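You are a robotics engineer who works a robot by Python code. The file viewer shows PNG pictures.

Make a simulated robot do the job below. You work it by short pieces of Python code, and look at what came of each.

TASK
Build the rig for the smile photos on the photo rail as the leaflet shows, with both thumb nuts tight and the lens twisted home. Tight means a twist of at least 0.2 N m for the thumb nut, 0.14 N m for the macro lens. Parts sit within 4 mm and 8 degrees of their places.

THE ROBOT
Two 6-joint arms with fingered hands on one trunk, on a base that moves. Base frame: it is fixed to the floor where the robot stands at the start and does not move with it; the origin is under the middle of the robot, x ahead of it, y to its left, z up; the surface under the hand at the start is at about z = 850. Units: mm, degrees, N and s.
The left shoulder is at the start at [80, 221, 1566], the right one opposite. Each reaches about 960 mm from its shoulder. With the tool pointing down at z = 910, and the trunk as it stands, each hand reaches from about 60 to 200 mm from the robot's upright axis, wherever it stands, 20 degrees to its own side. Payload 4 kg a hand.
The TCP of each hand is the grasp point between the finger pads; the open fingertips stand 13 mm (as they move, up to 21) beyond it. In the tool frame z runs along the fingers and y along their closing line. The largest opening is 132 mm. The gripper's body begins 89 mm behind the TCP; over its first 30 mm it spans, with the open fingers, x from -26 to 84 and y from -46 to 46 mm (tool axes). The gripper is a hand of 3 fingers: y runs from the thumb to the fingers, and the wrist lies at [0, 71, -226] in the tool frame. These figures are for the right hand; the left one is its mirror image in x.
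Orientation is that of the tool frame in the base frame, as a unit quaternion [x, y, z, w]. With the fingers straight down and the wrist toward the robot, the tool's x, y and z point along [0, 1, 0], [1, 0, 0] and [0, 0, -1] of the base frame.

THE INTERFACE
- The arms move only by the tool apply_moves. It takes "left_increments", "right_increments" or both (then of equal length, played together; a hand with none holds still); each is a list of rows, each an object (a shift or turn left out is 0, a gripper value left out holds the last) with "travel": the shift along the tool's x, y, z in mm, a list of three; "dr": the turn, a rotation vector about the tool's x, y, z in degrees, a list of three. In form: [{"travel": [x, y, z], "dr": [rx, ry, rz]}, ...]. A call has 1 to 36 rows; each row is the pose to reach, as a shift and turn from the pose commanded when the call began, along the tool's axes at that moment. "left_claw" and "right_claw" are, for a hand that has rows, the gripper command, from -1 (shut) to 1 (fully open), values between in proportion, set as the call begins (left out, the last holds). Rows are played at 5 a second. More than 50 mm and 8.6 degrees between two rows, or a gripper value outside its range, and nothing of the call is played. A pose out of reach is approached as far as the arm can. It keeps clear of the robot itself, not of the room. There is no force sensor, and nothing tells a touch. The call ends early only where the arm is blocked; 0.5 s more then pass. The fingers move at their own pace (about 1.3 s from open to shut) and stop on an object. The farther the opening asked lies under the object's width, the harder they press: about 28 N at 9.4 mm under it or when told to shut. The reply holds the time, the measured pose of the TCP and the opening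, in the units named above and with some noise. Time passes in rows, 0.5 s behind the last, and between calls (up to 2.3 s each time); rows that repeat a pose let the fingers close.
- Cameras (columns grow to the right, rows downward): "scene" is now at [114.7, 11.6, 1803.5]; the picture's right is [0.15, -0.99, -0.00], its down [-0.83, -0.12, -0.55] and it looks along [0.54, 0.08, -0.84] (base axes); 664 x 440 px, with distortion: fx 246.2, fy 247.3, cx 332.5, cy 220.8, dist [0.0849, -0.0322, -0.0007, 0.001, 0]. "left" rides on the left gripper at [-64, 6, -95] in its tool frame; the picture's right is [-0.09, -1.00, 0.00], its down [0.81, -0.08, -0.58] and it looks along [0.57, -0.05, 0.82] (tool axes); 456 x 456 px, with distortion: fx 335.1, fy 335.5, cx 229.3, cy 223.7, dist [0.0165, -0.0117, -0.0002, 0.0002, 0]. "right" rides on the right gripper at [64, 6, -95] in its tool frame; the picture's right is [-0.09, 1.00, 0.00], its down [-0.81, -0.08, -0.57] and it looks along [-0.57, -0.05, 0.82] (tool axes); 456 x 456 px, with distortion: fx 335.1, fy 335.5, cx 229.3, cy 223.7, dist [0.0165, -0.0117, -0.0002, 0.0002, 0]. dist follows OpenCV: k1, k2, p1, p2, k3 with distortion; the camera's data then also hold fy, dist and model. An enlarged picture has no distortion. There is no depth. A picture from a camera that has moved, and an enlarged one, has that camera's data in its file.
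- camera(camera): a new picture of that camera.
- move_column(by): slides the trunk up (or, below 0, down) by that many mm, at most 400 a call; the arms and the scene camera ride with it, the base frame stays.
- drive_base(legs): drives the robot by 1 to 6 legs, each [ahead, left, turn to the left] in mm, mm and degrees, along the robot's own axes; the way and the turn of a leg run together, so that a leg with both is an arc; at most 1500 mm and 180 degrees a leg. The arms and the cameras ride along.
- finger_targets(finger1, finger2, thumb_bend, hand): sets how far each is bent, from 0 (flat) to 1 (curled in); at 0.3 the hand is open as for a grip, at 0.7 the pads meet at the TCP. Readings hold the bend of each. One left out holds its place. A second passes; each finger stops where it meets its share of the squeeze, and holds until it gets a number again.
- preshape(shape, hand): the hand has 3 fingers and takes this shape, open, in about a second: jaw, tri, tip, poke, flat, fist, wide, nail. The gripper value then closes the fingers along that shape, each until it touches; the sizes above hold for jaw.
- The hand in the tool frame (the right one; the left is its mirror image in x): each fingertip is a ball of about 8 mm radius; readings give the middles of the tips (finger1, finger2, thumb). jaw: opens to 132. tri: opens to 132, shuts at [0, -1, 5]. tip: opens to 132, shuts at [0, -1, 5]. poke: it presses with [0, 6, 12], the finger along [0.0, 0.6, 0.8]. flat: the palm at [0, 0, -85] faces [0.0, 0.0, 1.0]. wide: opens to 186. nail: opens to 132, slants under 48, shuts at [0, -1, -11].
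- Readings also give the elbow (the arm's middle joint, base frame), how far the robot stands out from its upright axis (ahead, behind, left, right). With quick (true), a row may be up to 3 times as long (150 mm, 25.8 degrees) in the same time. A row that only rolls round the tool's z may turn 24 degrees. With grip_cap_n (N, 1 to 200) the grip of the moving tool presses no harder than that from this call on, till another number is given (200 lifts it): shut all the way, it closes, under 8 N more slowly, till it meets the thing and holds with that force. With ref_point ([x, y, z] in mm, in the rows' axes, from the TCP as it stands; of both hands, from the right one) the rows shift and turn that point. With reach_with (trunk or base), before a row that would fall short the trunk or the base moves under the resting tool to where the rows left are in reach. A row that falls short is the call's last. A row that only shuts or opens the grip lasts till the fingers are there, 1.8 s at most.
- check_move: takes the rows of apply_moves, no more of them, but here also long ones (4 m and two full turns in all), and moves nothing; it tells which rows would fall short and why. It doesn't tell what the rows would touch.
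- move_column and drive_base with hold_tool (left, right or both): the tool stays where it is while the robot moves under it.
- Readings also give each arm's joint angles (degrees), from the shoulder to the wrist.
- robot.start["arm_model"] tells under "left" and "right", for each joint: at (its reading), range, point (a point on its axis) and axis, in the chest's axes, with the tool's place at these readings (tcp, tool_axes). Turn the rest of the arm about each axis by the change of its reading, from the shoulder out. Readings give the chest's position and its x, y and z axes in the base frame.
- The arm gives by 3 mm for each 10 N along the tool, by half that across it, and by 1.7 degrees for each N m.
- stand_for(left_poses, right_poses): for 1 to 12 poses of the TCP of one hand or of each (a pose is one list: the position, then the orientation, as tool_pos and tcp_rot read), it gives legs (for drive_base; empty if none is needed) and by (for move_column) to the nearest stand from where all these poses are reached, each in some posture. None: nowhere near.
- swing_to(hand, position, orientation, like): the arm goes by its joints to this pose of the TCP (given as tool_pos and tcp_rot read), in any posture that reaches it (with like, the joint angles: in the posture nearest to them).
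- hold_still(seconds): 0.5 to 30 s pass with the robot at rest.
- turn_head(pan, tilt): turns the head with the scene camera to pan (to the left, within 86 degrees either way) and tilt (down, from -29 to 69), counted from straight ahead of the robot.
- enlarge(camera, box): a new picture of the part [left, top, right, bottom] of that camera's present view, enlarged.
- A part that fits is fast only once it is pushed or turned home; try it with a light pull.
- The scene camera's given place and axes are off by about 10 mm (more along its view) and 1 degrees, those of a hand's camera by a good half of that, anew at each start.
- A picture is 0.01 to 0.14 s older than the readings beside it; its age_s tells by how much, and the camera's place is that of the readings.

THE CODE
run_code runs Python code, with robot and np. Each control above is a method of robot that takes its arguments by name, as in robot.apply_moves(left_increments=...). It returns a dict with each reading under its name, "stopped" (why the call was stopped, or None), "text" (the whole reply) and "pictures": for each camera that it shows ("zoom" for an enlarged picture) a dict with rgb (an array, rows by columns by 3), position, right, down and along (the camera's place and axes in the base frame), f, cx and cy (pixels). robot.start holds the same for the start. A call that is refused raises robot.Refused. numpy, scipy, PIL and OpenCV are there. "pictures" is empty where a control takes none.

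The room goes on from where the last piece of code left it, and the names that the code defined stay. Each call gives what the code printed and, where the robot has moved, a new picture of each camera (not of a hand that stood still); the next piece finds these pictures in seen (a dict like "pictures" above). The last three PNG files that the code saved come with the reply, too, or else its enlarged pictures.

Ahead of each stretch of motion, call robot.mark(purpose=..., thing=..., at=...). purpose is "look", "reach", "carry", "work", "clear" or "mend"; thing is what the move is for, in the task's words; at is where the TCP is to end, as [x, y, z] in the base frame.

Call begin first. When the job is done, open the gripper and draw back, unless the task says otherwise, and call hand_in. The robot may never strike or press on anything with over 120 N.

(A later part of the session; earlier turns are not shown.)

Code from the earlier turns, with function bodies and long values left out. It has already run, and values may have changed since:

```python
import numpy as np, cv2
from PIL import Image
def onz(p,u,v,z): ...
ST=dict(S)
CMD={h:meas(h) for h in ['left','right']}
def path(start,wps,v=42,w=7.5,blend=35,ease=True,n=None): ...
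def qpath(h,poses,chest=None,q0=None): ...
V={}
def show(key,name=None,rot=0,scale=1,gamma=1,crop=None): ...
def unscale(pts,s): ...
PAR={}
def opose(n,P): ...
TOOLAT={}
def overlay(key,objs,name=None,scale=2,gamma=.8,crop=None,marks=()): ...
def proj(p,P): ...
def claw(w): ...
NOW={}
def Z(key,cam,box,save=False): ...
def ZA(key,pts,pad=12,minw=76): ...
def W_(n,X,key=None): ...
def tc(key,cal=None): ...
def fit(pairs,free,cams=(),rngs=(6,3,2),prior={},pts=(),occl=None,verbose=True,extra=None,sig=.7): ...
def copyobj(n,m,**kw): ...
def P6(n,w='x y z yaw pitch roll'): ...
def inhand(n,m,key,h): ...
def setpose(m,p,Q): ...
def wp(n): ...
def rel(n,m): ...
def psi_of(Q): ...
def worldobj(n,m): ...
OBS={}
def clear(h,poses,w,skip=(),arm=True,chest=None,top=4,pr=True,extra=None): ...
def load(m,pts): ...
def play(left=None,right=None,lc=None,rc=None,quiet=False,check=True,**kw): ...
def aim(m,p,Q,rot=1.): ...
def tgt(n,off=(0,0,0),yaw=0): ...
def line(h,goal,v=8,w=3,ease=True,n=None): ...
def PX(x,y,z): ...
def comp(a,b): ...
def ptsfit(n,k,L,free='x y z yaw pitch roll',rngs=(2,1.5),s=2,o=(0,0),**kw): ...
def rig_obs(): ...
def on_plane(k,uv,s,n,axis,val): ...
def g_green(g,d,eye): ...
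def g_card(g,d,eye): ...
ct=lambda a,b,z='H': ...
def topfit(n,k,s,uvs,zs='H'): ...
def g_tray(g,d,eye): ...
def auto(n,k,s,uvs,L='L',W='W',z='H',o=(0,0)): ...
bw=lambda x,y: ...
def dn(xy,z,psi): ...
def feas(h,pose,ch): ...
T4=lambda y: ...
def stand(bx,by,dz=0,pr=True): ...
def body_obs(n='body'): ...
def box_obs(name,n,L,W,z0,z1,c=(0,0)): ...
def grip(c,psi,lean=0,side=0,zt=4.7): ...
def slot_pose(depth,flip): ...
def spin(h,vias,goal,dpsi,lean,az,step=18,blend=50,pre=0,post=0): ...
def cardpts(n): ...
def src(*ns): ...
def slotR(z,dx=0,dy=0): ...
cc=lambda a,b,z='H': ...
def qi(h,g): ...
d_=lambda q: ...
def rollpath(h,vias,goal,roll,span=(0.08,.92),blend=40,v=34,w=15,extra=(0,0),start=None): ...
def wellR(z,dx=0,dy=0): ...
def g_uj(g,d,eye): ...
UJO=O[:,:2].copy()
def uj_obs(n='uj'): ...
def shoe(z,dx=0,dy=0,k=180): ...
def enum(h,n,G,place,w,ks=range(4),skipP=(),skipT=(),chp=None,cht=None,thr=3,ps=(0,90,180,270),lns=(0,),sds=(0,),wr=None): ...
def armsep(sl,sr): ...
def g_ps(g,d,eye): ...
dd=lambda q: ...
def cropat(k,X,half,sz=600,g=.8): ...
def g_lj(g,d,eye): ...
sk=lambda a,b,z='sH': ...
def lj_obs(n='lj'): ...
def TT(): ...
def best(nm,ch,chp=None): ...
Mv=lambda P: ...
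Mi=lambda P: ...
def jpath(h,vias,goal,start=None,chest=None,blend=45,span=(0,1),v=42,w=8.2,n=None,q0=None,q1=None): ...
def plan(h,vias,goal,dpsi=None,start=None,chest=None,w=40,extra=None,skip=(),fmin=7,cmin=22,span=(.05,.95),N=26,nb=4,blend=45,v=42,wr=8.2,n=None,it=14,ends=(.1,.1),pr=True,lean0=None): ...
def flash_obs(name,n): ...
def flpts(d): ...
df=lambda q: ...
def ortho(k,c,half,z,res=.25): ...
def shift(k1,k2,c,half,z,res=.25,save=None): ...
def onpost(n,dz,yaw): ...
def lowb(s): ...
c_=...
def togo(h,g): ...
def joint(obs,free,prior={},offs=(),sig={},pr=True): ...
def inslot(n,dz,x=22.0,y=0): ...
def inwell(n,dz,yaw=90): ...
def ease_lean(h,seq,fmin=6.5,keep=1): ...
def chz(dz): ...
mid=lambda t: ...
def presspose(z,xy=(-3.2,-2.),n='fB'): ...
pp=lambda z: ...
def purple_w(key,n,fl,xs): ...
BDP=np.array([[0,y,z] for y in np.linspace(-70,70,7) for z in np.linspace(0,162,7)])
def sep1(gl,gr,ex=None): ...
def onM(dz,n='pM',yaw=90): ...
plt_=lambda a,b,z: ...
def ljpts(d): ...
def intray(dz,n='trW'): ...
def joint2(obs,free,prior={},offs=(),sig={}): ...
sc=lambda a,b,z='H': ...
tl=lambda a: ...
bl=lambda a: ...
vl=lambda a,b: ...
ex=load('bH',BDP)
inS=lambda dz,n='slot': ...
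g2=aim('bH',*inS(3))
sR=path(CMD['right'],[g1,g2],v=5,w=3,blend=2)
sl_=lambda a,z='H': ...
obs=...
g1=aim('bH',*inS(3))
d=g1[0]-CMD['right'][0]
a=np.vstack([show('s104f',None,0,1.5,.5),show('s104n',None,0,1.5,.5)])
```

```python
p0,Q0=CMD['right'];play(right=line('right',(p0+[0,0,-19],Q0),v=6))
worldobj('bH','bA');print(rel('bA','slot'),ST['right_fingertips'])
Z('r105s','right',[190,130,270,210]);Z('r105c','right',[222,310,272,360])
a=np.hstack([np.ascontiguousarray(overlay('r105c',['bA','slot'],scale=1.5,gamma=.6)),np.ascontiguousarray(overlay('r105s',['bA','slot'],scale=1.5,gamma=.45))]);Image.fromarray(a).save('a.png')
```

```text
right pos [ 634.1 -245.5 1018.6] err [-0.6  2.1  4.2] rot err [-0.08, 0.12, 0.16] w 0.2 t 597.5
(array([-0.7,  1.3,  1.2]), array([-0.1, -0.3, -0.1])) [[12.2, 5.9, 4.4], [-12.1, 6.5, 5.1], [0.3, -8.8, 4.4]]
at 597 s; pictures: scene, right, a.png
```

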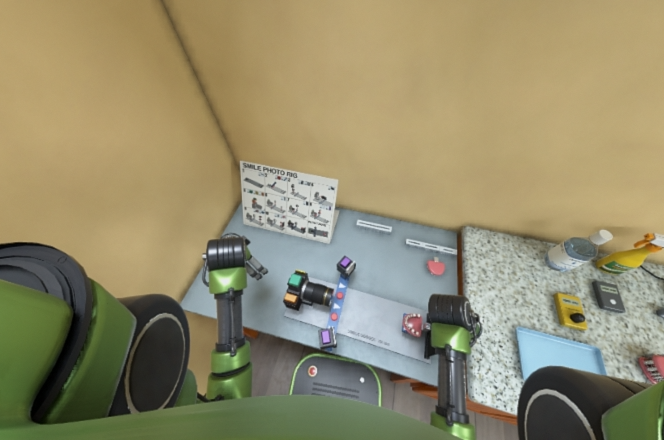

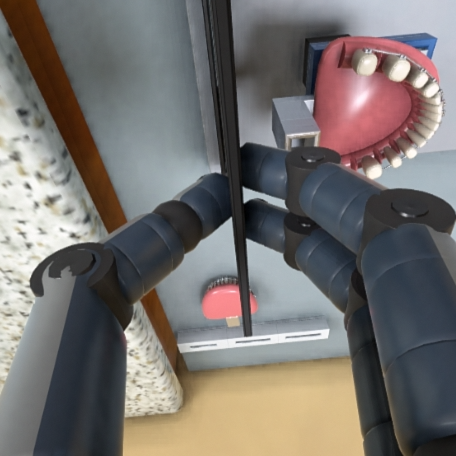

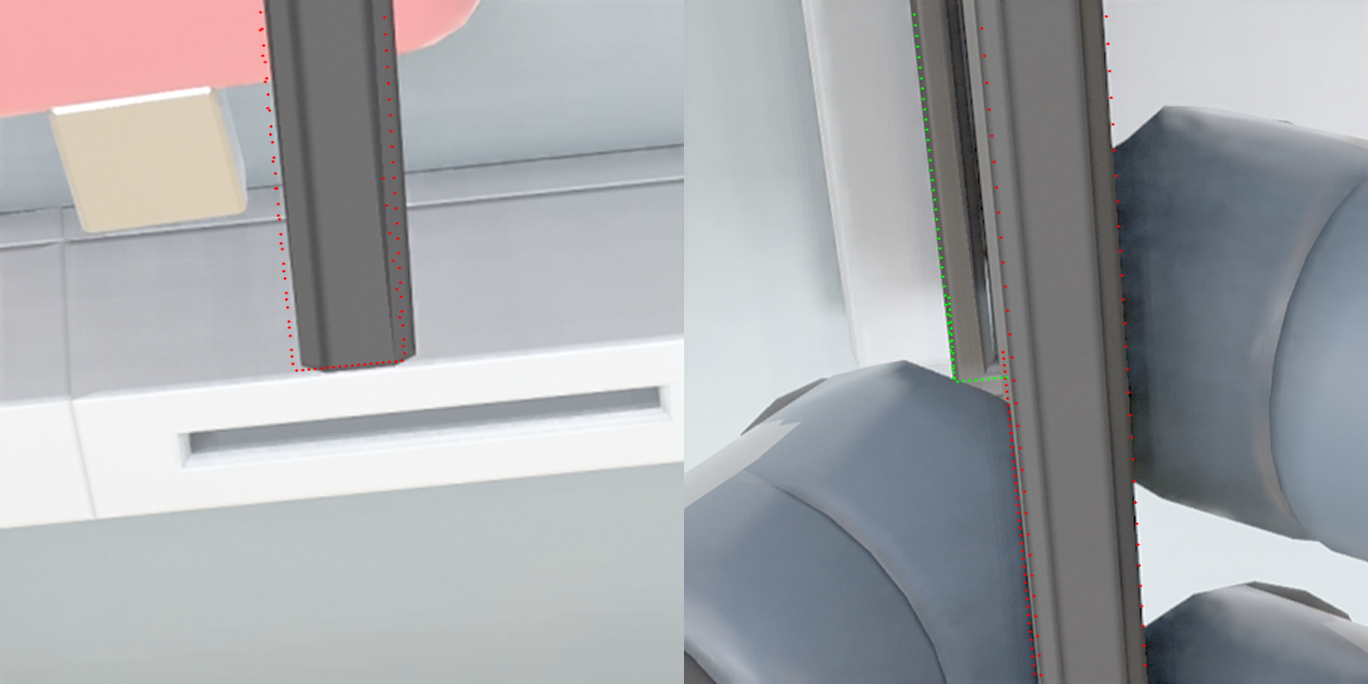

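```python
copyobj('bA','bdW');setpose('bdW',*tgt('rail',(334.1,0,.5)));box_obs('backdropW','bdW',6,141,0,165)
def insock(dz,n='ljW'): return tgt(n,(40.9,0,46.6+dz))
for ln in (4,8,12):
  for sd in (0,):
    G=grip([-31,0,17.5],270,ln,sd);gp=comp(wp('uj'),G)
    print(ln,sd,qi('right',gp),qi('right',(gp[0]+[0,0,45],gp[1])),clear('right',[gp],84,skip=('ujaw',),pr=False),[qi('right',comp(insock(z),G)) for z in (-13,15)])
    clear('right',[comp(insock(-13),G)],64);clear('right',[comp(insock(-13),G)],90)
a=np.hstack([overlay('r51j',['uj'],scale=1.5),overlay('r47j',['uj'],scale=1.5)]);Image.fromarray(a).save('a.png')
```

```text
4 0 ([23.0, 29.0, 0.0, 36.0, 39.0, -80.0, 57.0], np.float64(23.8)) ([23.0, 24.0, 0.0, 53.0, 39.0, -89.0, 64.0], 25.8) 8.2 [([-3.0, -35.0, 0.0, 125.0, -13.0, -52.0, -165.0], 6.6), ([-3.0, -35.0, 0.0, 130.0, -13.0, -56.0, -167.0], 5.3)]
clear right [('ljaw5', (9.4, 'f0', 0)), ('ljaw6', (16.6, 'f0', 0)), ('ljaw', (21.2, 'f0', 0)), ('ljaw2', (22.8, 'f0', 0))]
clear right [('ljaw5', (17.6, 'f0', 0)), ('ljaw', (26.1, 'f0', 0)), ('ljaw6', (27.0, 'f0', 0)), ('ljaw2', (29.2, 'f0', 0))]
8 0 ([24.0, 25.0, 0.0, 42.0, 41.0, -80.0, 55.0], np.float64(30.4)) ([24.0, 21.0, 0.0, 58.0, 40.0, -88.0, 62.0], 27.0) 7.3 [([-9.0, -34.0, 0.0, 124.0, -21.0, -54.0, -159.0], 12.6), ([-9.0, -34.0, 0.0, 129.0, -20.0, -59.0, -161.0], 10.7)]
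clear right [('ljaw5', (8.6, 'f0', 0)), ('ljaw6', (16.2, 'f0', 0)), ('ljaw', (20.4, 'f0', 0)), ('ljaw2', (22.0, 'f0', 0))]
clear right [('ljaw5', (17.1, 'f0', 0)), ('ljaw', (25.4, 'f0', 0)), ('ljaw6', (26.6, 'f0', 0)), ('ljaw2', (28.6, 'f0', 0))]
12 0 ([24.0, 22.0, 0.0, 47.0, 42.0, -79.0, 53.0], np.float64(35.3)) ([24.0, 18.0, 0.0, 61.0, 41.0, -86.0, 59.0], 28.6) 6.5 [([-14.0, -33.0, 0.0, 123.0, -27.0, -58.0, -154.0], 17.5), ([-14.0, -33.0, 0.0, 128.0, -26.0, -62.0, -157.0], 15.2)]
clear right [('ljaw5', (7.9, 'f0', 0)), ('ljaw6', (15.7, 'f0', 0)), ('ljaw', (19.6, 'f0', 0)), ('ljaw2', (21.3, 'f0', 0))]
clear right [('ljaw5', (16.6, 'f0', 0)), ('ljaw', (24.7, 'f0', 0)), ('ljaw6', (26.3, 'f0', 0)), ('ljaw2', (27.9, 'f0', 0))]
at 597 s; pictures: a.png
```

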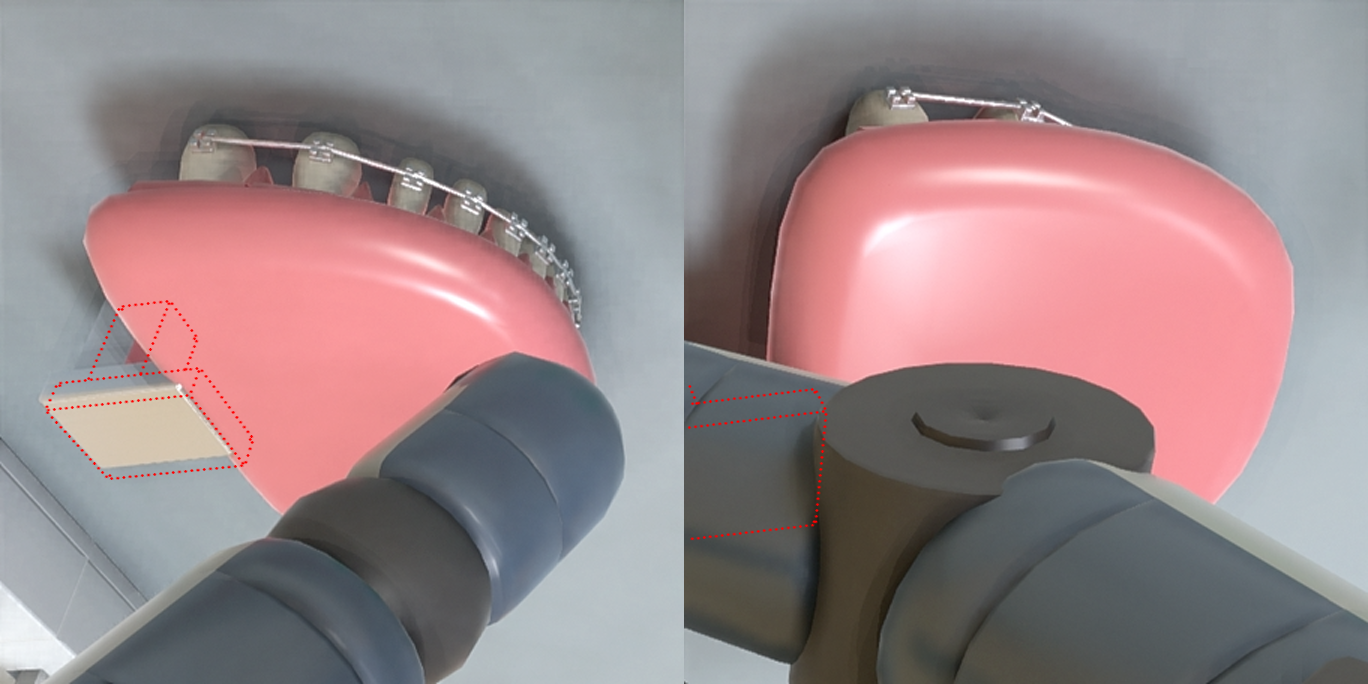

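```python
GU=grip([-31,0,17.5],270,8);gu=comp(wp('uj'),GU);preU=(gu[0]+[0,0,45],gu[1])
p0,Q0=CMD['right'];st=(p0+[0,0,40],Q0)
clear('right',[(p0+[0,0,3],Q0)],86,skip=('backdropW',))
sR=plan('right',[st[0]+[40,-8,28],preU[0]+[-25,8,75]],preU,start=st,dpsi=-175,w=86,it=20,cmin=28,wr=14,span=(.04,.92))
print(np.array([np.r_[p,psi_of(Q),np.degrees(np.arccos(-Q[2,2]))] for p,Q in sR]).round());print(np.array(qpath('right',sR)).round())
```

```text
clear right [('ljaw7', (25.0, 'f0', 0)), ('ljaw5', (34.6, 'f0', 0)), ('ljaw6', (43.7, 'f0', 0)), ('ljaw', (47.6, 'f0', 0))]
right rows 16 min margin 7 at 6 max step 13 elbow 209 minJ4 57 end q [ 23.9  21.    0.   56.8  40.  -87.7  61.7]
clear right [('backdropW', (27.7, 't2', 5)), ('ujaw', (31.6, 'f0', 14)), ('counter', (31.9, 'f1', 14))]
[[ 649. -250. 1064.   76.    7.]
 [ 672. -256. 1057.   64.   12.]
 [ 698. -266. 1042.   53.   17.]
 [ 723. -278. 1025.   41.   21.]
 [ 745. -290. 1010.   28.   24.]
 [ 766. -300.  997.   14.   27.]
 [ 785. -309.  984.   -0.   28.]
 [ 803. -317.  974.  -15.   28.]
 [ 820. -321.  965.  -29.   27.]
 [ 836. -324.  959.  -43.   25.]
 [ 850. -325.  954.  -56.   22.]
 [ 863. -325.  949.  -68.   18.]
 [ 874. -324.  944.  -79.   14.]
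 [ 883. -322.  939.  -92.   11.]
 [ 896. -322.  930.  -98.    8.]
 [ 900. -323.  917.  -98.    8.]]
[[   4.  -24.    0.  131.  -39. -102.  -92.]
 [   8.  -20.    0.  128.  -35. -105.  -83.]
 [  11.  -17.    0.  123.  -30. -106.  -72.]
 [  15.  -14.    0.  118.  -25. -107.  -61.]
 [  17.  -11.    0.  112.  -19. -107.  -49.]
 [  19.   -8.    0.  107.  -13. -108.  -38.]
 [  21.   -4.    0.  102.   -6. -108.  -26.]
 [  22.   -1.    0.   97.    1. -108.  -13.]
 [  23.    2.    0.   92.    7. -108.   -1.]
 [  23.    5.    0.   86.   14. -107.   11.]
 [  24.    9.    0.   81.   21. -106.   24.]
 [  24.   12.    0.   76.   27. -103.   36.]
 [  24.   14.    0.   72.   33.  -99.   47.]
 [  24.   16.    0.   68.   38.  -94.   59.]
 [  24.   19.    0.   62.   40.  -90.   64.]
 [  24.   21.    0.   57.   40.  -88.   62.]]
at 597 s; pictures: none, as the robot has not moved
```

```python
o=OBS['counter'];E=[o[1]+o[3]@np.array([x,500,462.5]) for x in np.linspace(-300,400,15)];print(np.round(E[0]),np.round(E[-1]))
V['r106']=robot.camera(camera='right')['pictures']['right'];TOOLAT['r106']=dict(NOW)
a=np.hstack([np.ascontiguousarray(overlay('r106',['uj'],scale=1.5,marks=E)),np.ascontiguousarray(overlay('r101',[],scale=1.5,marks=E))]);Image.fromarray(a).save('a.png')
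overlay('s88c',[],'b.png',scale=1.5,marks=E)
```

```text
[ 501. -352.  925.] [1188. -486.  925.]
at 597 s; pictures: a.png, b.png
```

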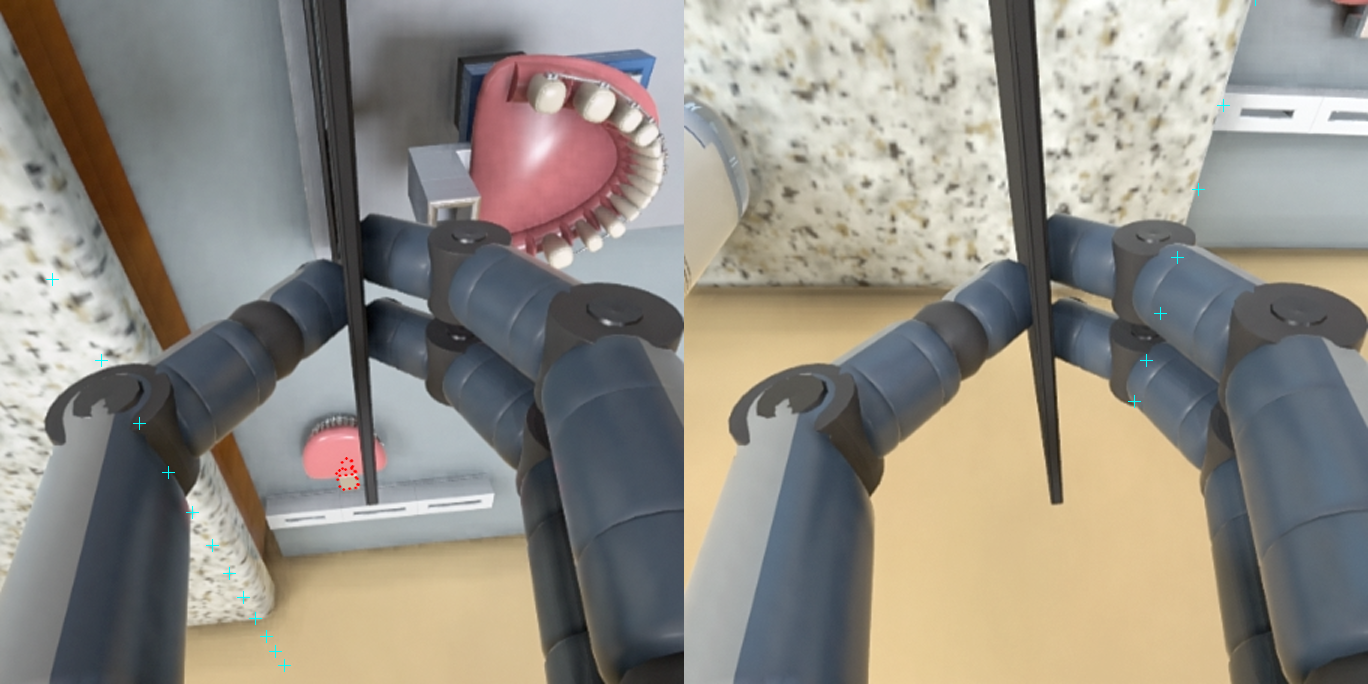

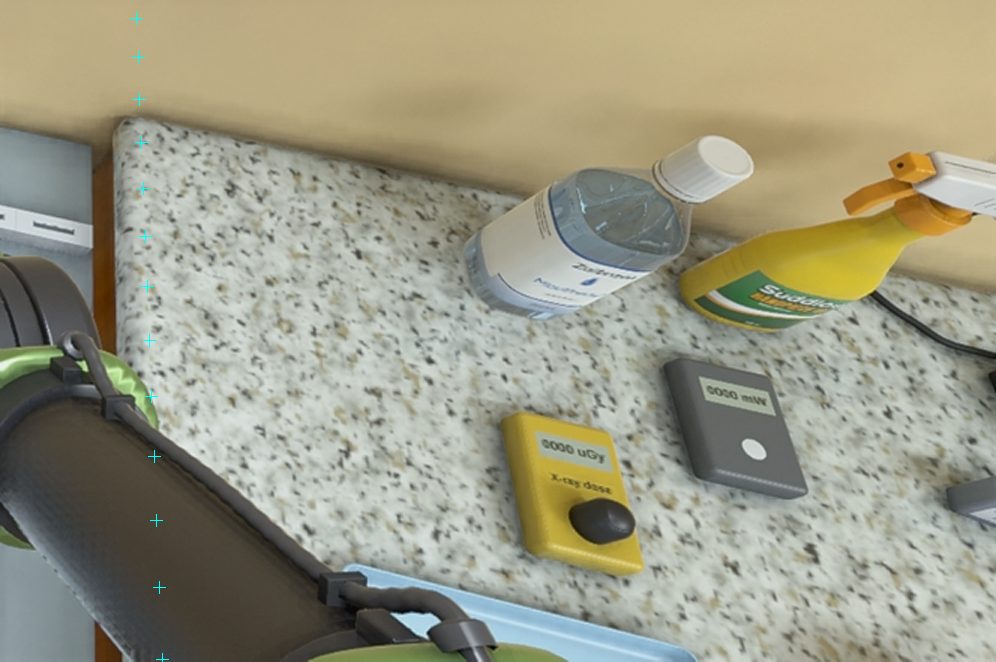

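```python
def loc(P): o=OBS['counter'];return (o[3].T@(P-o[1])-[0,500,0]+[0,0,462.5]).round()
for k,s,uvs in (('r101',1.5,[(1251-684,0),(1187-684,222)]),('s88c',1.5,[(113,160),(118,340)]),('r106',1.5,[(0,20),(160,352),(273,590)]),('l101j',2,[(0,679),(860,692)])):
    print(k,tc(k)['position'].round(),loc(tc(k)['position']))
    for uv in uvs: print('   ',[loc(onz(tc(k),*unscale(uv,s),z)) for z in (935,920,905,890,875)])
```

```text
r101 [ 835. -560. 1215.] [  68. -140. 1215.]
    [array([ 99.,  -7., 935.]), array([101.,   0., 920.]), array([103.,   8., 905.]), array([104.,  15., 890.]), array([106.,  22., 875.])]
    [array([218.,  -5., 935.]), array([226.,   2., 920.]), array([234.,   9., 905.]), array([242.,  16., 890.]), array([250.,  24., 875.])]
s88c [ 462.   79. 1838.] [-420.  416. 1838.]
    [array([216.,  30., 935.]), array([227.,  24., 920.]), array([237.,  17., 905.]), array([248.,  11., 890.]), array([259.,   4., 875.])]
    [array([ 38.,  29., 935.]), array([ 46.,  23., 920.]), array([ 53.,  17., 905.]), array([ 61.,  10., 890.]), array([ 69.,   4., 875.])]
r106 [ 560. -232. 1111.] [-265.  129. 1111.]
    [array([-245.,   36.,  935.]), array([-243.,   28.,  920.]), array([-241.,   20.,  905.]), array([-240.,   12.,  890.]), array([-238.,    4.,  875.])]
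    [array([-110.,   36.,  935.]), array([-97.,  28., 920.]), array([-84.,  20., 905.]), array([-70.,  12., 890.]), array([-57.,   4., 875.])]
    [array([167.,  34., 935.]), array([204.,  26., 920.]), array([240.,  18., 905.]), array([277.,  10., 890.]), array([314.,   2., 875.])]
l101j [ 663.  -95. 1039.] [-190.  283. 1039.]
    [array([-270.,  102.,  935.]), array([-281.,   76.,  920.]), array([-293.,   50.,  905.]), array([-304.,   24.,  890.]), array([-316.,   -2.,  875.])]
    [array([-89., 101., 935.]), array([-74.,  75., 920.]), array([-60.,  49., 905.]), array([-45.,  23., 890.]), array([-31.,  -3., 875.])]
at 597 s; pictures: none, as the robot has not moved
```

```python
import inspect
r=robot.camera(camera='scene'); from PIL import Image
Image.fromarray(r['pictures']['scene']['rgb']).resize((1328,880)).save('s0.png')
r=robot.camera(camera='right')
Image.fromarray(r['pictures']['right']['rgb']).resize((912,912)).save('r0.png')
print(r['text'][:1500])
```

```text
taken
at 597 s; pictures: s0.png, r0.png
```

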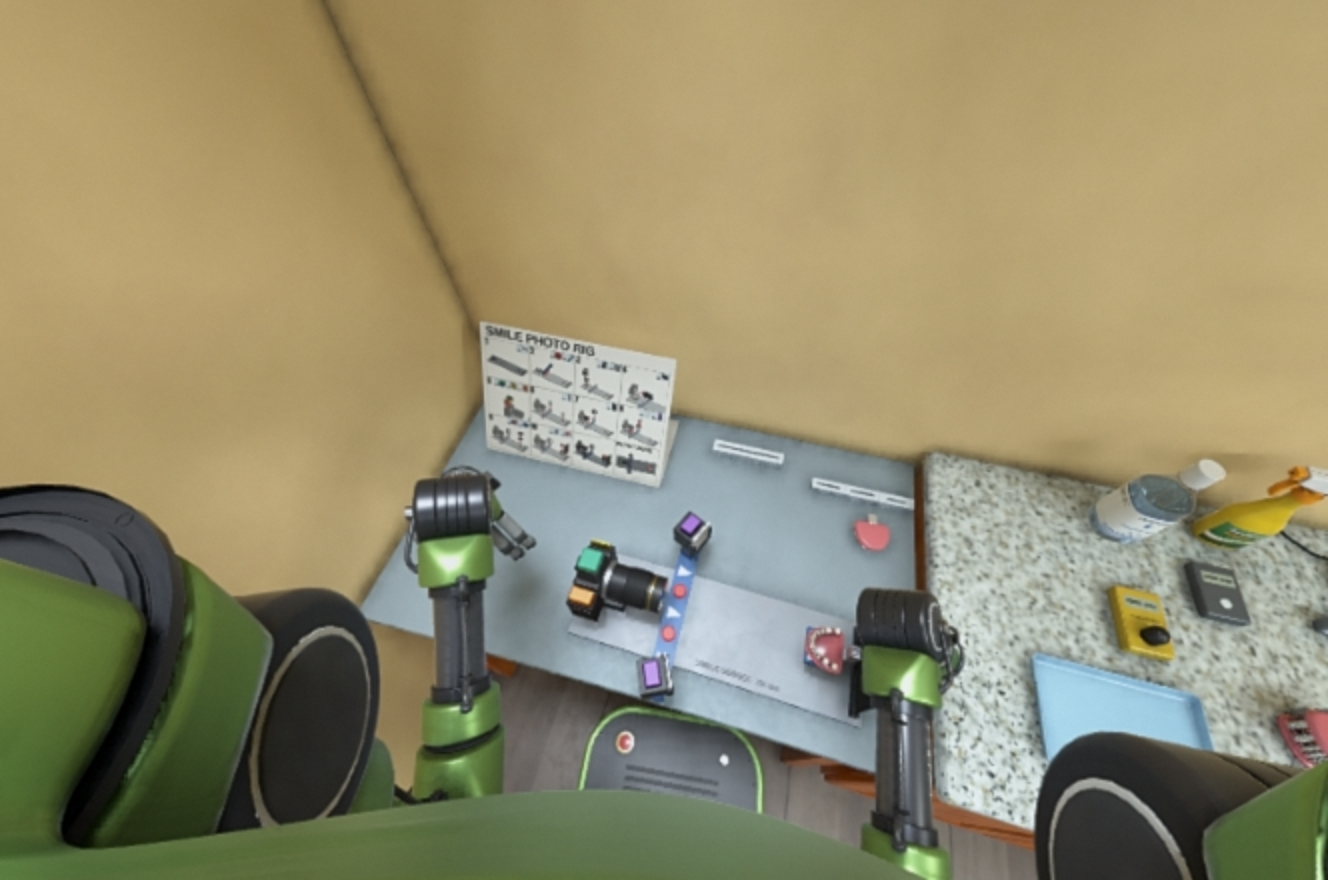

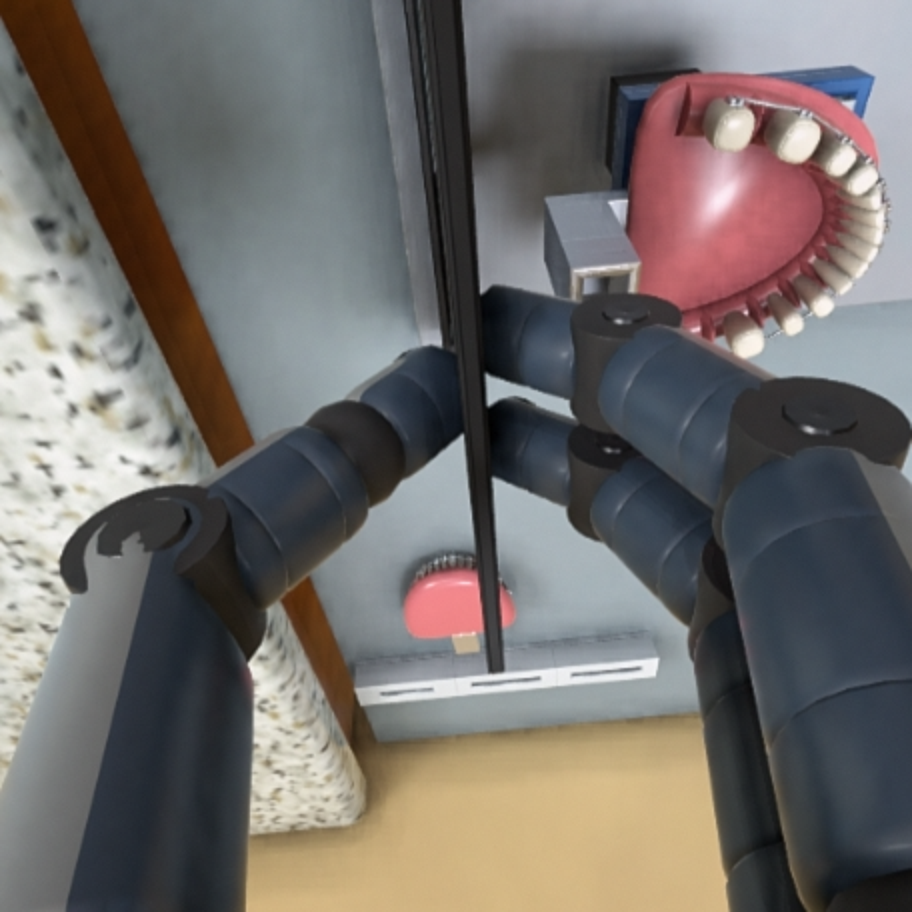

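```python
k,c,hs,R=OBS['counter']
CO0=OBS['counter']
c2=c+R[:,1]*15; hs2=hs.copy(); top=914; c2[2]=top/2; hs2[2]=top/2
OBS['counter']=(k,c2,hs2,R)
print(OBS['counter'])
ujk=[k for k in OBS if k.startswith('ujaw')]
for w in (86,80,76,70):
    print(w); clear('right',[preU],w,skip=ujk); clear('right',[gu],w,skip=ujk); clear('right',[gu],w)
print(gu, preU)
print(UJO)
print([ (k,OBS[k]) for k in ujk])
```

```text
('b', array([ 702.9, -885.3,  457. ]), array([350., 500., 457.]), array([[ 1. ,  0.2,  0. ],
       [-0.2,  1. ,  0. ],
       [ 0. ,  0. ,  1. ]]))
86
Traceback (most recent call last):
  File "code8", line 42, in qpath
    s=ik(h,p,Q,chest)
  File "code7", line 38, in ik
    return ik_chest(hand,cR.T@(np.array(pos)-cp),cR.T@Rt)
  File "code7", line 25, in ik_chest
    R3=rotm(k['ax'][0],q1)@rotm(k['ax'][1],q2)@rotm(k['ax'][3],q4)
       ~~~~^^^^^^^^^^^^^^^
  File "code6", line 6, in rotm
    def rotm(a,deg): return R.from_rotvec(np.array(a)/np.linalg.norm(a)*np.radians(deg)).as_matrix()
                            ^^^^^^^^^^^^^
AttributeError: 'numpy.ndarray' object has no attribute 'from_rotvec'
at 597 s; pictures: none, as the robot has not moved
```

```python
from scipy.spatial.transform import Rotation as R
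ujk=[k_ for k_ in OBS if k_.startswith('ujaw')]
for w_ in (86,80,76,70):
    print(w_); clear('right',[preU],w_,skip=ujk); clear('right',[gu],w_,skip=ujk); clear('right',[gu],w_)
print(gu, preU)
print(UJO)
print([ (k_,OBS[k_]) for k_ in ujk])
```

```text
86
clear right [('counter', (20.0, 'f1', 0)), ('table', (52.3, 'f0', 0)), ('cstand', (62.0, 'f0', 0)), ('backdropW', (119.0, 'forearm', 0))]
clear right [('table', (7.3, 'f0', 0)), ('counter', (15.0, 'f2', 0)), ('cstand', (47.7, 'f0', 0)), ('backdropW', (106.4, 'forearm', 0))]
clear right [('table', (7.3, 'f0', 0)), ('ujaw', (7.8, 't0', 0)), ('counter', (15.0, 'f2', 0)), ('ujaw2', (15.7, 'f0', 0))]
80
clear right [('counter', (22.3, 'f1', 0)), ('table', (52.3, 'f0', 0)), ('cstand', (62.2, 'f0', 0)), ('backdropW', (119.0, 'forearm', 0))]
clear right [('table', (7.3, 'f0', 0)), ('counter', (16.8, 'f2', 0)), ('cstand', (47.8, 'f0', 0)), ('backdropW', (106.4, 'forearm', 0))]
clear right [('ujaw', (4.8, 't0', 0)), ('table', (7.3, 'f0', 0)), ('ujaw2', (12.7, 'f0', 0)), ('counter', (16.8, 'f2', 0))]
76
clear right [('counter', (23.9, 'f1', 0)), ('table', (52.3, 'f0', 0)), ('cstand', (62.2, 'f0', 0)), ('backdropW', (119.0, 'forearm', 0))]
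clear right [('table', (7.3, 'f0', 0)), ('counter', (18.0, 'f2', 0)), ('cstand', (47.9, 'f0', 0)), ('backdropW', (106.4, 'forearm', 0))]
clear right [('ujaw', (2.8, 't0', 0)), ('table', (7.3, 'f0', 0)), ('ujaw2', (10.8, 'f0', 0)), ('counter', (18.0, 'f2', 0))]
70
clear right [('counter', (26.2, 'f1', 0)), ('table', (52.3, 'f0', 0)), ('cstand', (62.4, 'f0', 0)), ('backdropW', (119.0, 'forearm', 0))]
clear right [('table', (7.3, 'f0', 0)), ('counter', (19.8, 'f2', 0)), ('cstand', (48.1, 'f0', 0)), ('backdropW', (106.4, 'forearm', 0))]
clear right [('ujaw', (-0.2, 't0', 0)), ('table', (7.3, 'f0', 0)), ('ujaw2', (7.9, 'f0', 0)), ('counter', (19.8, 'f2', 0))]
(array([ 899.9, -323. ,  872.5]), array([[ 1. , -0.1,  0.1],
       [-0.1, -1. , -0. ],
       [ 0.1,  0. , -1. ]])) (array([ 899.9, -323. ,  917.5]), array([[ 1. , -0.1,  0.1],
       [-0.1, -1. , -0. ],
       [ 0.1,  0. , -1. ]]))
[[-71.9   2.5]
 [-71.7  -5.2]
 [-70.2 -12.1]
 [-67.8 -17.2]
 [-63.7 -21.6]
 [-57.  -26.5]
 [-47.5 -30.6]
 [-35.4 -33.5]
 [-26.  -34.3]
 [-19.3 -34.2]
 [-15.7 -32.7]
 [-13.3 -29.3]
 [-11.6 -23. ]
 [-10.8  -9.1]
 [-11.2   8.1]
 [-11.6  19.9]
 [-13.4  29.5]
 [-16.3  32.9]
 [-21.   34.4]
 [-31.6  33.9]
 [-43.   31.8]
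 [-54.1  28.1]
 [-63.   22.2]
 [-67.6  17.6]
 [-70.7  11. ]]
[('ujaw', ('b', array([ 900.5, -323.1,  862.5]), array([20. , 34.5, 12.2]), array([[ 1. ,  0.1,  0. ],
       [-0.1,  1. ,  0. ],
       [ 0. ,  0. ,  1. ]]))), ('ujaw2', ('b', array([ 876.7, -319.7,  862.5]), array([ 7. , 28. , 12.2]), array([[ 1. ,  0.1,  0. ],
       [-0.1,  1. ,  0. ],
       [ 0. ,  0. ,  1. ]]))), ('ujaw3', ('b', array([ 867.8, -318.4,  862.5]), array([ 5. , 20. , 12.2]), array([[ 1. ,  0.1,  0. ],
       [-0.1,  1. ,  0. ],
       [ 0. ,  0. ,  1. ]]))), ('ujaw4', ('b', array([ 862.4, -317.7,  862.5]), array([ 4. , 12. , 12.2]), array([[ 1. ,  0.1,  0. ],
       [-0.1,  1. ,  0. ],
       [ 0. ,  0. ,  1. ]]))), ('ujaw5', ('b', array([ 925.7, -326.7,  862.5]), array([11. ,  8. , 12.2]), array([[ 1. ,  0.1,  0. ],
       [-0.1,  1. ,  0. ],
       [ 0. ,  0. ,  1. ]])))]
at 597 s; pictures: none, as the robot has not moved
```

```python
p0,Q0=CMD['right']; st=(p0+np.array([0,0,40.]),Q0)
sR=plan('right',[st[0]+[40,-8,28],preU[0]+[-25,8,75]],preU,start=st,dpsi=-175,w=86,wr=14)
for p_,Q_ in sR: print(np.round(p_),round(psi_of(Q_)))
clear('right',sR,86)
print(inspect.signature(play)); 
import dis
print(NOW['right'])
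print(OBS['backdropW'])
clear('right',[(p0,Q0),(p0+[0,0,20],Q0),st],86)
for w_ in (40,60): clear('right',[(p0,Q0),(p0+[0,0,20],Q0),st],w_)
```

```text
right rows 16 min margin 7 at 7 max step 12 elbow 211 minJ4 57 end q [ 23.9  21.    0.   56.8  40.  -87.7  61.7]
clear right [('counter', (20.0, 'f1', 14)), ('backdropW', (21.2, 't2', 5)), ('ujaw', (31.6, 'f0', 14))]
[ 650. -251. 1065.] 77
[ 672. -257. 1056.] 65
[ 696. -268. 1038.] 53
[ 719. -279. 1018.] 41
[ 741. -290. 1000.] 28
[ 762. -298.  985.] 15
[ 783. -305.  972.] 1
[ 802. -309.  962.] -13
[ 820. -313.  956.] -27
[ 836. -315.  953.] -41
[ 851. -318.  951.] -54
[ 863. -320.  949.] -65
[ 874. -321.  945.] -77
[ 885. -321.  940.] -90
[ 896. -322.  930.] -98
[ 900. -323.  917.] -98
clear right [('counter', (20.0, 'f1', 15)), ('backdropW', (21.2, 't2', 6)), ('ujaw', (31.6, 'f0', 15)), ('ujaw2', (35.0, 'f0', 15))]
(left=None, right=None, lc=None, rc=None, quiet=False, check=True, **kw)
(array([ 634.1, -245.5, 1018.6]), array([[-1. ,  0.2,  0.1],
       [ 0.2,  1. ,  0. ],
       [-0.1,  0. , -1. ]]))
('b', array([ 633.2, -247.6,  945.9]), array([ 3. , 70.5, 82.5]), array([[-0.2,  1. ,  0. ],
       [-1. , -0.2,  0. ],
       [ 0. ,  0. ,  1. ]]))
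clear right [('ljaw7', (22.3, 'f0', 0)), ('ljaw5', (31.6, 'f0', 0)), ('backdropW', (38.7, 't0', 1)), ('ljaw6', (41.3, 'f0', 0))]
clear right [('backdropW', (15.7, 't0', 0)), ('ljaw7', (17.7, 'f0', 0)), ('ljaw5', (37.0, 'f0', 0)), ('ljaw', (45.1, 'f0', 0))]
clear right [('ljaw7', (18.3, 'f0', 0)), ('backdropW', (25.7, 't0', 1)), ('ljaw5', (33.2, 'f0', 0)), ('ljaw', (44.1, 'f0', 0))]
at 597 s; pictures: none, as the robot has not moved
```

```python
sR=plan('right',[st[0]+[45,-10,30],preU[0]+[-35,8,95]],preU,start=st,dpsi=-175,w=86,wr=14,cmin=32)
for p_,Q_ in sR: print(np.round(p_),round(psi_of(Q_)))
res=clear('right',sR,86)
print(res)
```

```text
right rows 16 min margin 7 at 5 max step 12 elbow 211 minJ4 57 end q [ 23.9  21.    0.   56.8  40.  -87.7  61.7]
clear right [('counter', (20.0, 'f1', 14)), ('backdropW', (31.5, 't2', 5)), ('ujaw', (31.6, 'f0', 14))]
[ 651. -251. 1065.] 77
[ 677. -253. 1061.] 65
[ 704. -262. 1049.] 54
[ 729. -275. 1034.] 42
[ 751. -289. 1019.] 29
[ 771. -302. 1005.] 16
[ 789. -313.  993.] 1
[ 807. -321.  983.] -14
[ 824. -326.  975.] -28
[ 839. -328.  968.] -42
[ 852. -328.  959.] -55
[ 863. -326.  951.] -67
[ 873. -323.  944.] -78
[ 885. -322.  939.] -90
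[ 895. -322.  930.] -98
[ 900. -323.  917.] -98
clear right [('counter', (20.0, 'f1', 15)), ('backdropW', (31.5, 't2', 6)), ('ujaw', (31.6, 'f0', 15)), ('ujaw2', (35.0, 'f0', 15))]
20.0
at 597 s; pictures: none, as the robot has not moved
```

```python
robot.mark(purpose='clear',thing='backdrop',at=[float(x) for x in st[0]])
rows=[(p0,Q0),(p0+[0,0,3.],Q0),(p0+[0,0,16.],Q0),st]
r=play(right=rows,rc=claw(86))
robot.mark(purpose='reach',thing='upper jaw',at=[float(x) for x in preU[0]])
r=play(right=sR,quick=True)
```

```text
right pos [ 633.5 -246.3 1053.9] err [-1.2  1.3 -0.5] rot err [-0.01, 0.18, 0.1] w 86.8 t 600.1
right pos [ 900.1 -320.6  916.5] err [ 0.2  2.3 -0.9] rot err [-0.11, -0.04, -0.04] w 86.8 t 604.6
at 605 s; pictures: scene, right
```

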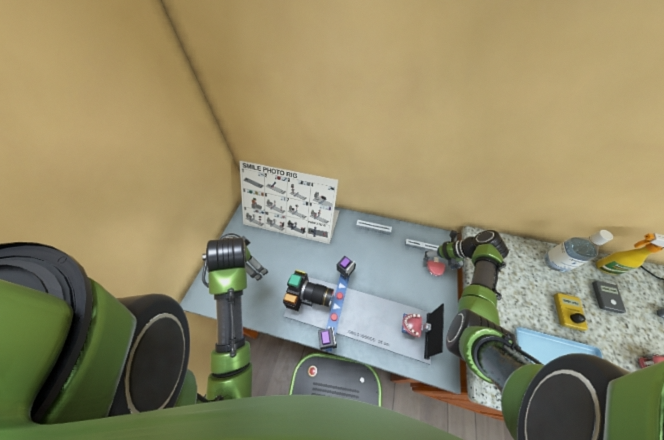

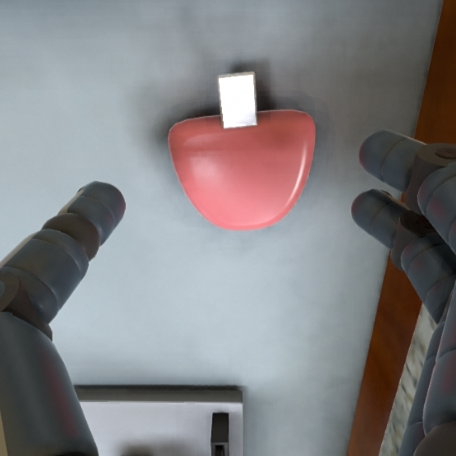

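```python
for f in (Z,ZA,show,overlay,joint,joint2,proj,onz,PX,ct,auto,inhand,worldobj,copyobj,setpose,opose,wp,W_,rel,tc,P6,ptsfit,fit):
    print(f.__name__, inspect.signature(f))
Z('uj1','right',[150,55,335,240])
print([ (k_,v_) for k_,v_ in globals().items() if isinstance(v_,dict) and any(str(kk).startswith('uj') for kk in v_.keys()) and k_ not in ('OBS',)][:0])
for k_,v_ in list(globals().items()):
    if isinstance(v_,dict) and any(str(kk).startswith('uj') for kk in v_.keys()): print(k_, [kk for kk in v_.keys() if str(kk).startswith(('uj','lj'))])
```

```text
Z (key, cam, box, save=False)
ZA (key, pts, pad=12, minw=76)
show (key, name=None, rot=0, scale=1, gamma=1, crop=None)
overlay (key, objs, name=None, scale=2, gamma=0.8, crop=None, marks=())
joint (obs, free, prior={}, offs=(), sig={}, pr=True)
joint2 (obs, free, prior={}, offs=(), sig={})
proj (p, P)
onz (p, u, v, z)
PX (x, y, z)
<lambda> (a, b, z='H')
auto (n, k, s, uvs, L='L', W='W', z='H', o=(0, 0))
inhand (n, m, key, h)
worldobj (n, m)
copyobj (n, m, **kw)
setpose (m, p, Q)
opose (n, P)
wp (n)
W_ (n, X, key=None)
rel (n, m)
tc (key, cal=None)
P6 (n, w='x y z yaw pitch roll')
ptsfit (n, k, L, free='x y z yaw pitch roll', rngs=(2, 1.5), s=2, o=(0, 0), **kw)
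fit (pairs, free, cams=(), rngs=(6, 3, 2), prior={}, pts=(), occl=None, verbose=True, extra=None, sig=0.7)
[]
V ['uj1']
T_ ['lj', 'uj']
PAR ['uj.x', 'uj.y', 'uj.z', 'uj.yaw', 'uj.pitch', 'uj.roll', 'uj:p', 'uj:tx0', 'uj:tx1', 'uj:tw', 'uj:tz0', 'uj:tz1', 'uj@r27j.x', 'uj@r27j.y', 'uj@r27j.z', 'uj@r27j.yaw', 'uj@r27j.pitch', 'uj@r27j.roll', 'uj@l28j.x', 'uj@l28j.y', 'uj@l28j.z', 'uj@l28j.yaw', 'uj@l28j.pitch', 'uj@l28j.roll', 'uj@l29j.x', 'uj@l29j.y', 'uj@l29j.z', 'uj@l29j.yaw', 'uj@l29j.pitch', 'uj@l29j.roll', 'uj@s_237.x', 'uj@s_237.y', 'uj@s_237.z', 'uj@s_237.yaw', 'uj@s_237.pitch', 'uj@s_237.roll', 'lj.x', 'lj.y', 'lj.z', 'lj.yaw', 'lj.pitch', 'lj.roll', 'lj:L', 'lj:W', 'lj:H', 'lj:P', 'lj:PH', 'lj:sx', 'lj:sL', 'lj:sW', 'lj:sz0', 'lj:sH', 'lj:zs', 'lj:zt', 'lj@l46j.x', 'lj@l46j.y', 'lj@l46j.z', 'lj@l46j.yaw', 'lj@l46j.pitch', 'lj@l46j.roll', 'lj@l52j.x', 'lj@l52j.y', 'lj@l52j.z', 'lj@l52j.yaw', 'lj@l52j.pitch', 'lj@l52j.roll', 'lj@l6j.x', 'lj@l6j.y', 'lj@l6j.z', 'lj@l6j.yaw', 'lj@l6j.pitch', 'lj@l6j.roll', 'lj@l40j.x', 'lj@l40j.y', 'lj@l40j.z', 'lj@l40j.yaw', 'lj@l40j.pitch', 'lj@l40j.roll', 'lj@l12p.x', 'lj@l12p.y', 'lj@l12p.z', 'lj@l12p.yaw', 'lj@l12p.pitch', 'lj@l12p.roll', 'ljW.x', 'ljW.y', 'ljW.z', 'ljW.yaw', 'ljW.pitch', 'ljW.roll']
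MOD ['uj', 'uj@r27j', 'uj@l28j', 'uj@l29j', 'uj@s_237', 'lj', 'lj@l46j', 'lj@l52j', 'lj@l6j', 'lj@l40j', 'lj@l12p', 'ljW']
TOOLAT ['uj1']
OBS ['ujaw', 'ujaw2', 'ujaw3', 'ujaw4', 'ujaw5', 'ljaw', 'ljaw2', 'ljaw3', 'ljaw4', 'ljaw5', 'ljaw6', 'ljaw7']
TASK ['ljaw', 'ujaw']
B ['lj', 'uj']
at 605 s; pictures: 2160_zoom.png
```

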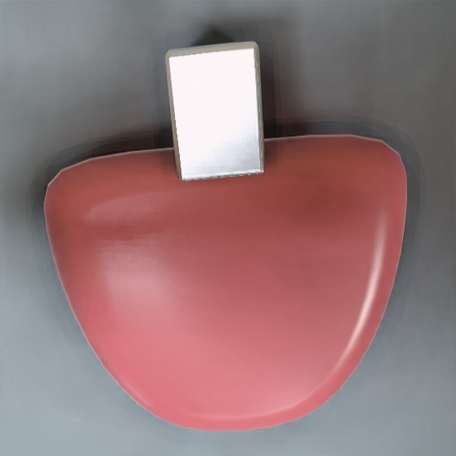

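```python
overlay('uj1',['uj'],'o1.png',scale=2)
print({k_:round(v_,2) for k_,v_ in PAR.items() if k_.startswith('uj.') or k_.startswith('uj:') or k_.startswith('ljW') or k_.startswith('lj:')})
c_=tc('uj1')
for z_ in (872,):
    out=np.array([W_('uj',[x_,y_,z_-PAR['uj.z']]) for x_,y_ in UJO])
    print(np.round(np.array([proj(c_,P_) for P_ in out])*2))
```

```text
Traceback (most recent call last):
  File "code474", line 2, in <module>
    overlay('uj1',['uj'],'o1.png',scale=2)
    ~~~~~~~^^^^^^^^^^^^^^^^^^^^^^^^^^^^^^^
  File "code21", line 127, in overlay
    ids,ts,uv,tv=samples(n,key,step=4,occl=objs)
                 ~~~~~~~^^^^^^^^^^^^^^^^^^^^^^^^
  File "code21", line 62, in samples
    cam=tc(key);g,p,Q=geom(n,PAR,key,cam);E=np.array(g.e)@Q.T+p;H,W=V[key]['rgb'].shape[:2]
  File "code29", line 5, in tc
    cal=cal or CAL;p=V[key];c=cal[CAMOF[key[0]]]
                                  ~~~~~^^^^^^^^
KeyError: 'u'
at 605 s; pictures: none, as the robot has not moved
```

```python
Z('rU1','right',[150,55,335,240])
overlay('rU1',['uj'],'o1.png',scale=2)
print({k_:round(v_,2) for k_,v_ in PAR.items() if k_.startswith('uj.') or k_.startswith('uj:') or k_.startswith('ljW') or k_.startswith('lj:')})
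c_=tc('rU1')
for z_ in (868,):
    out=np.array([W_('uj',[x_,y_,z_-PAR['uj.z']]) for x_,y_ in UJO])
    print(np.round(np.array([proj(c_,P_) for P_ in out])*2).tolist())
```

```text
{'uj.x': np.float64(931.19), 'uj.y': np.float64(-327.44), 'uj.z': 850.3, 'uj.yaw': np.float64(-8.09), 'uj.pitch': 0.0, 'uj.roll': 0.0, 'uj:p': np.float64(8.15), 'uj:tx0': np.float64(-16.49), 'uj:tx1': np.float64(5.08), 'uj:tw': np.float64(15.63), 'uj:tz0': np.float64(19.35), 'uj:tz1': np.float64(24.52), 'lj:L': 48.0, 'lj:W': 48.0, 'lj:H': 6.0, 'lj:P': np.float64(48.5), 'lj:PH': np.float64(7.77), 'lj:sx': np.float64(40.94), 'lj:sL': np.float64(14.68), 'lj:sW': np.float64(16.59), 'lj:sz0': np.float64(8.69), 'lj:sH': np.float64(46.61), 'lj:zs': np.float64(33.35), 'lj:zt': np.float64(14.03), 'ljW.x': 650.4, 'ljW.y': -178.5, 'ljW.z': 936.8, 'ljW.yaw': -102.54, 'ljW.pitch': 0.0, 'ljW.roll': 0.0}
[[[457.0, 893.0]], [[528.0, 886.0]], [[591.0, 870.0]], [[638.0, 847.0]], [[679.0, 809.0]], [[726.0, 749.0]], [[768.0, 662.0]], [[800.0, 543.0]], [[811.0, 448.0]], [[812.0, 377.0]], [[797.0, 339.0]], [[759.0, 316.0]], [[691.0, 302.0]], [[538.0, 307.0]], [[352.0, 327.0]], [[226.0, 343.0]], [[127.0, 372.0]], [[96.0, 405.0]], [[89.0, 456.0]], [[112.0, 561.0]], [[151.0, 667.0]], [[202.0, 763.0]], [[269.0, 833.0]], [[316.0, 868.0]], [[378.0, 888.0]]]
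at 605 s; pictures: o1.png
```

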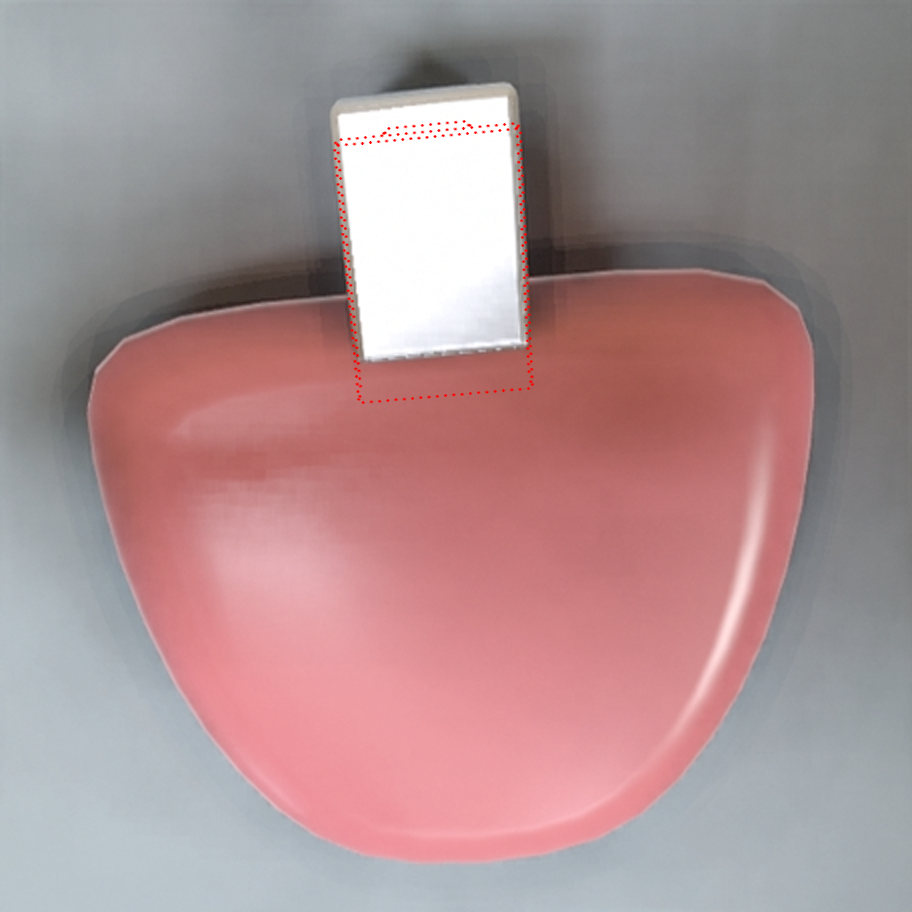

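```python
tx0,tx1,tw,tz1=[PAR['uj:'+k_] for k_ in ('tx0','tx1','tw','tz1')]
UP=lambda: [((tx1,tw/2,tz1),333,107),((tx1,-tw/2,tz1),516,89),((tx0,tw/2,tz1),358,362),((tx0,-tw/2,tz1),529,346)]
joint([('uj','rU1',2,UP())],['uj.x','uj.y','uj.yaw'])
overlay('rU1',['uj'],'o1.png',scale=2)
from PIL import ImageDraw
im=Image.open('o1.png').convert('RGB'); d_=ImageDraw.Draw(im)
c_=tc('rU1')
out=np.array([W_('uj',[x_,y_,19]) for x_,y_ in UJO])
for P_ in out:
    u_,v_=np.ravel(proj(c_,P_))*2; d_.ellipse([u_-3,v_-3,u_+3,v_+3],fill=(0,255,0))
im.save('o1.png')
print(wp('uj'))
```

```text
uj.x=934.40(0.07)  uj.y=-327.94(0.07)  uj.yaw=-7.87(0.29) offs [] 
res [2.7 2.7 2.8 3.1]
(array([ 934.4, -327.9,  850.3]), array([[ 1. ,  0.1,  0. ],
       [-0.1,  1. , -0. ],
       [-0. ,  0. ,  1. ]]))
at 605 s; pictures: o1.png
```

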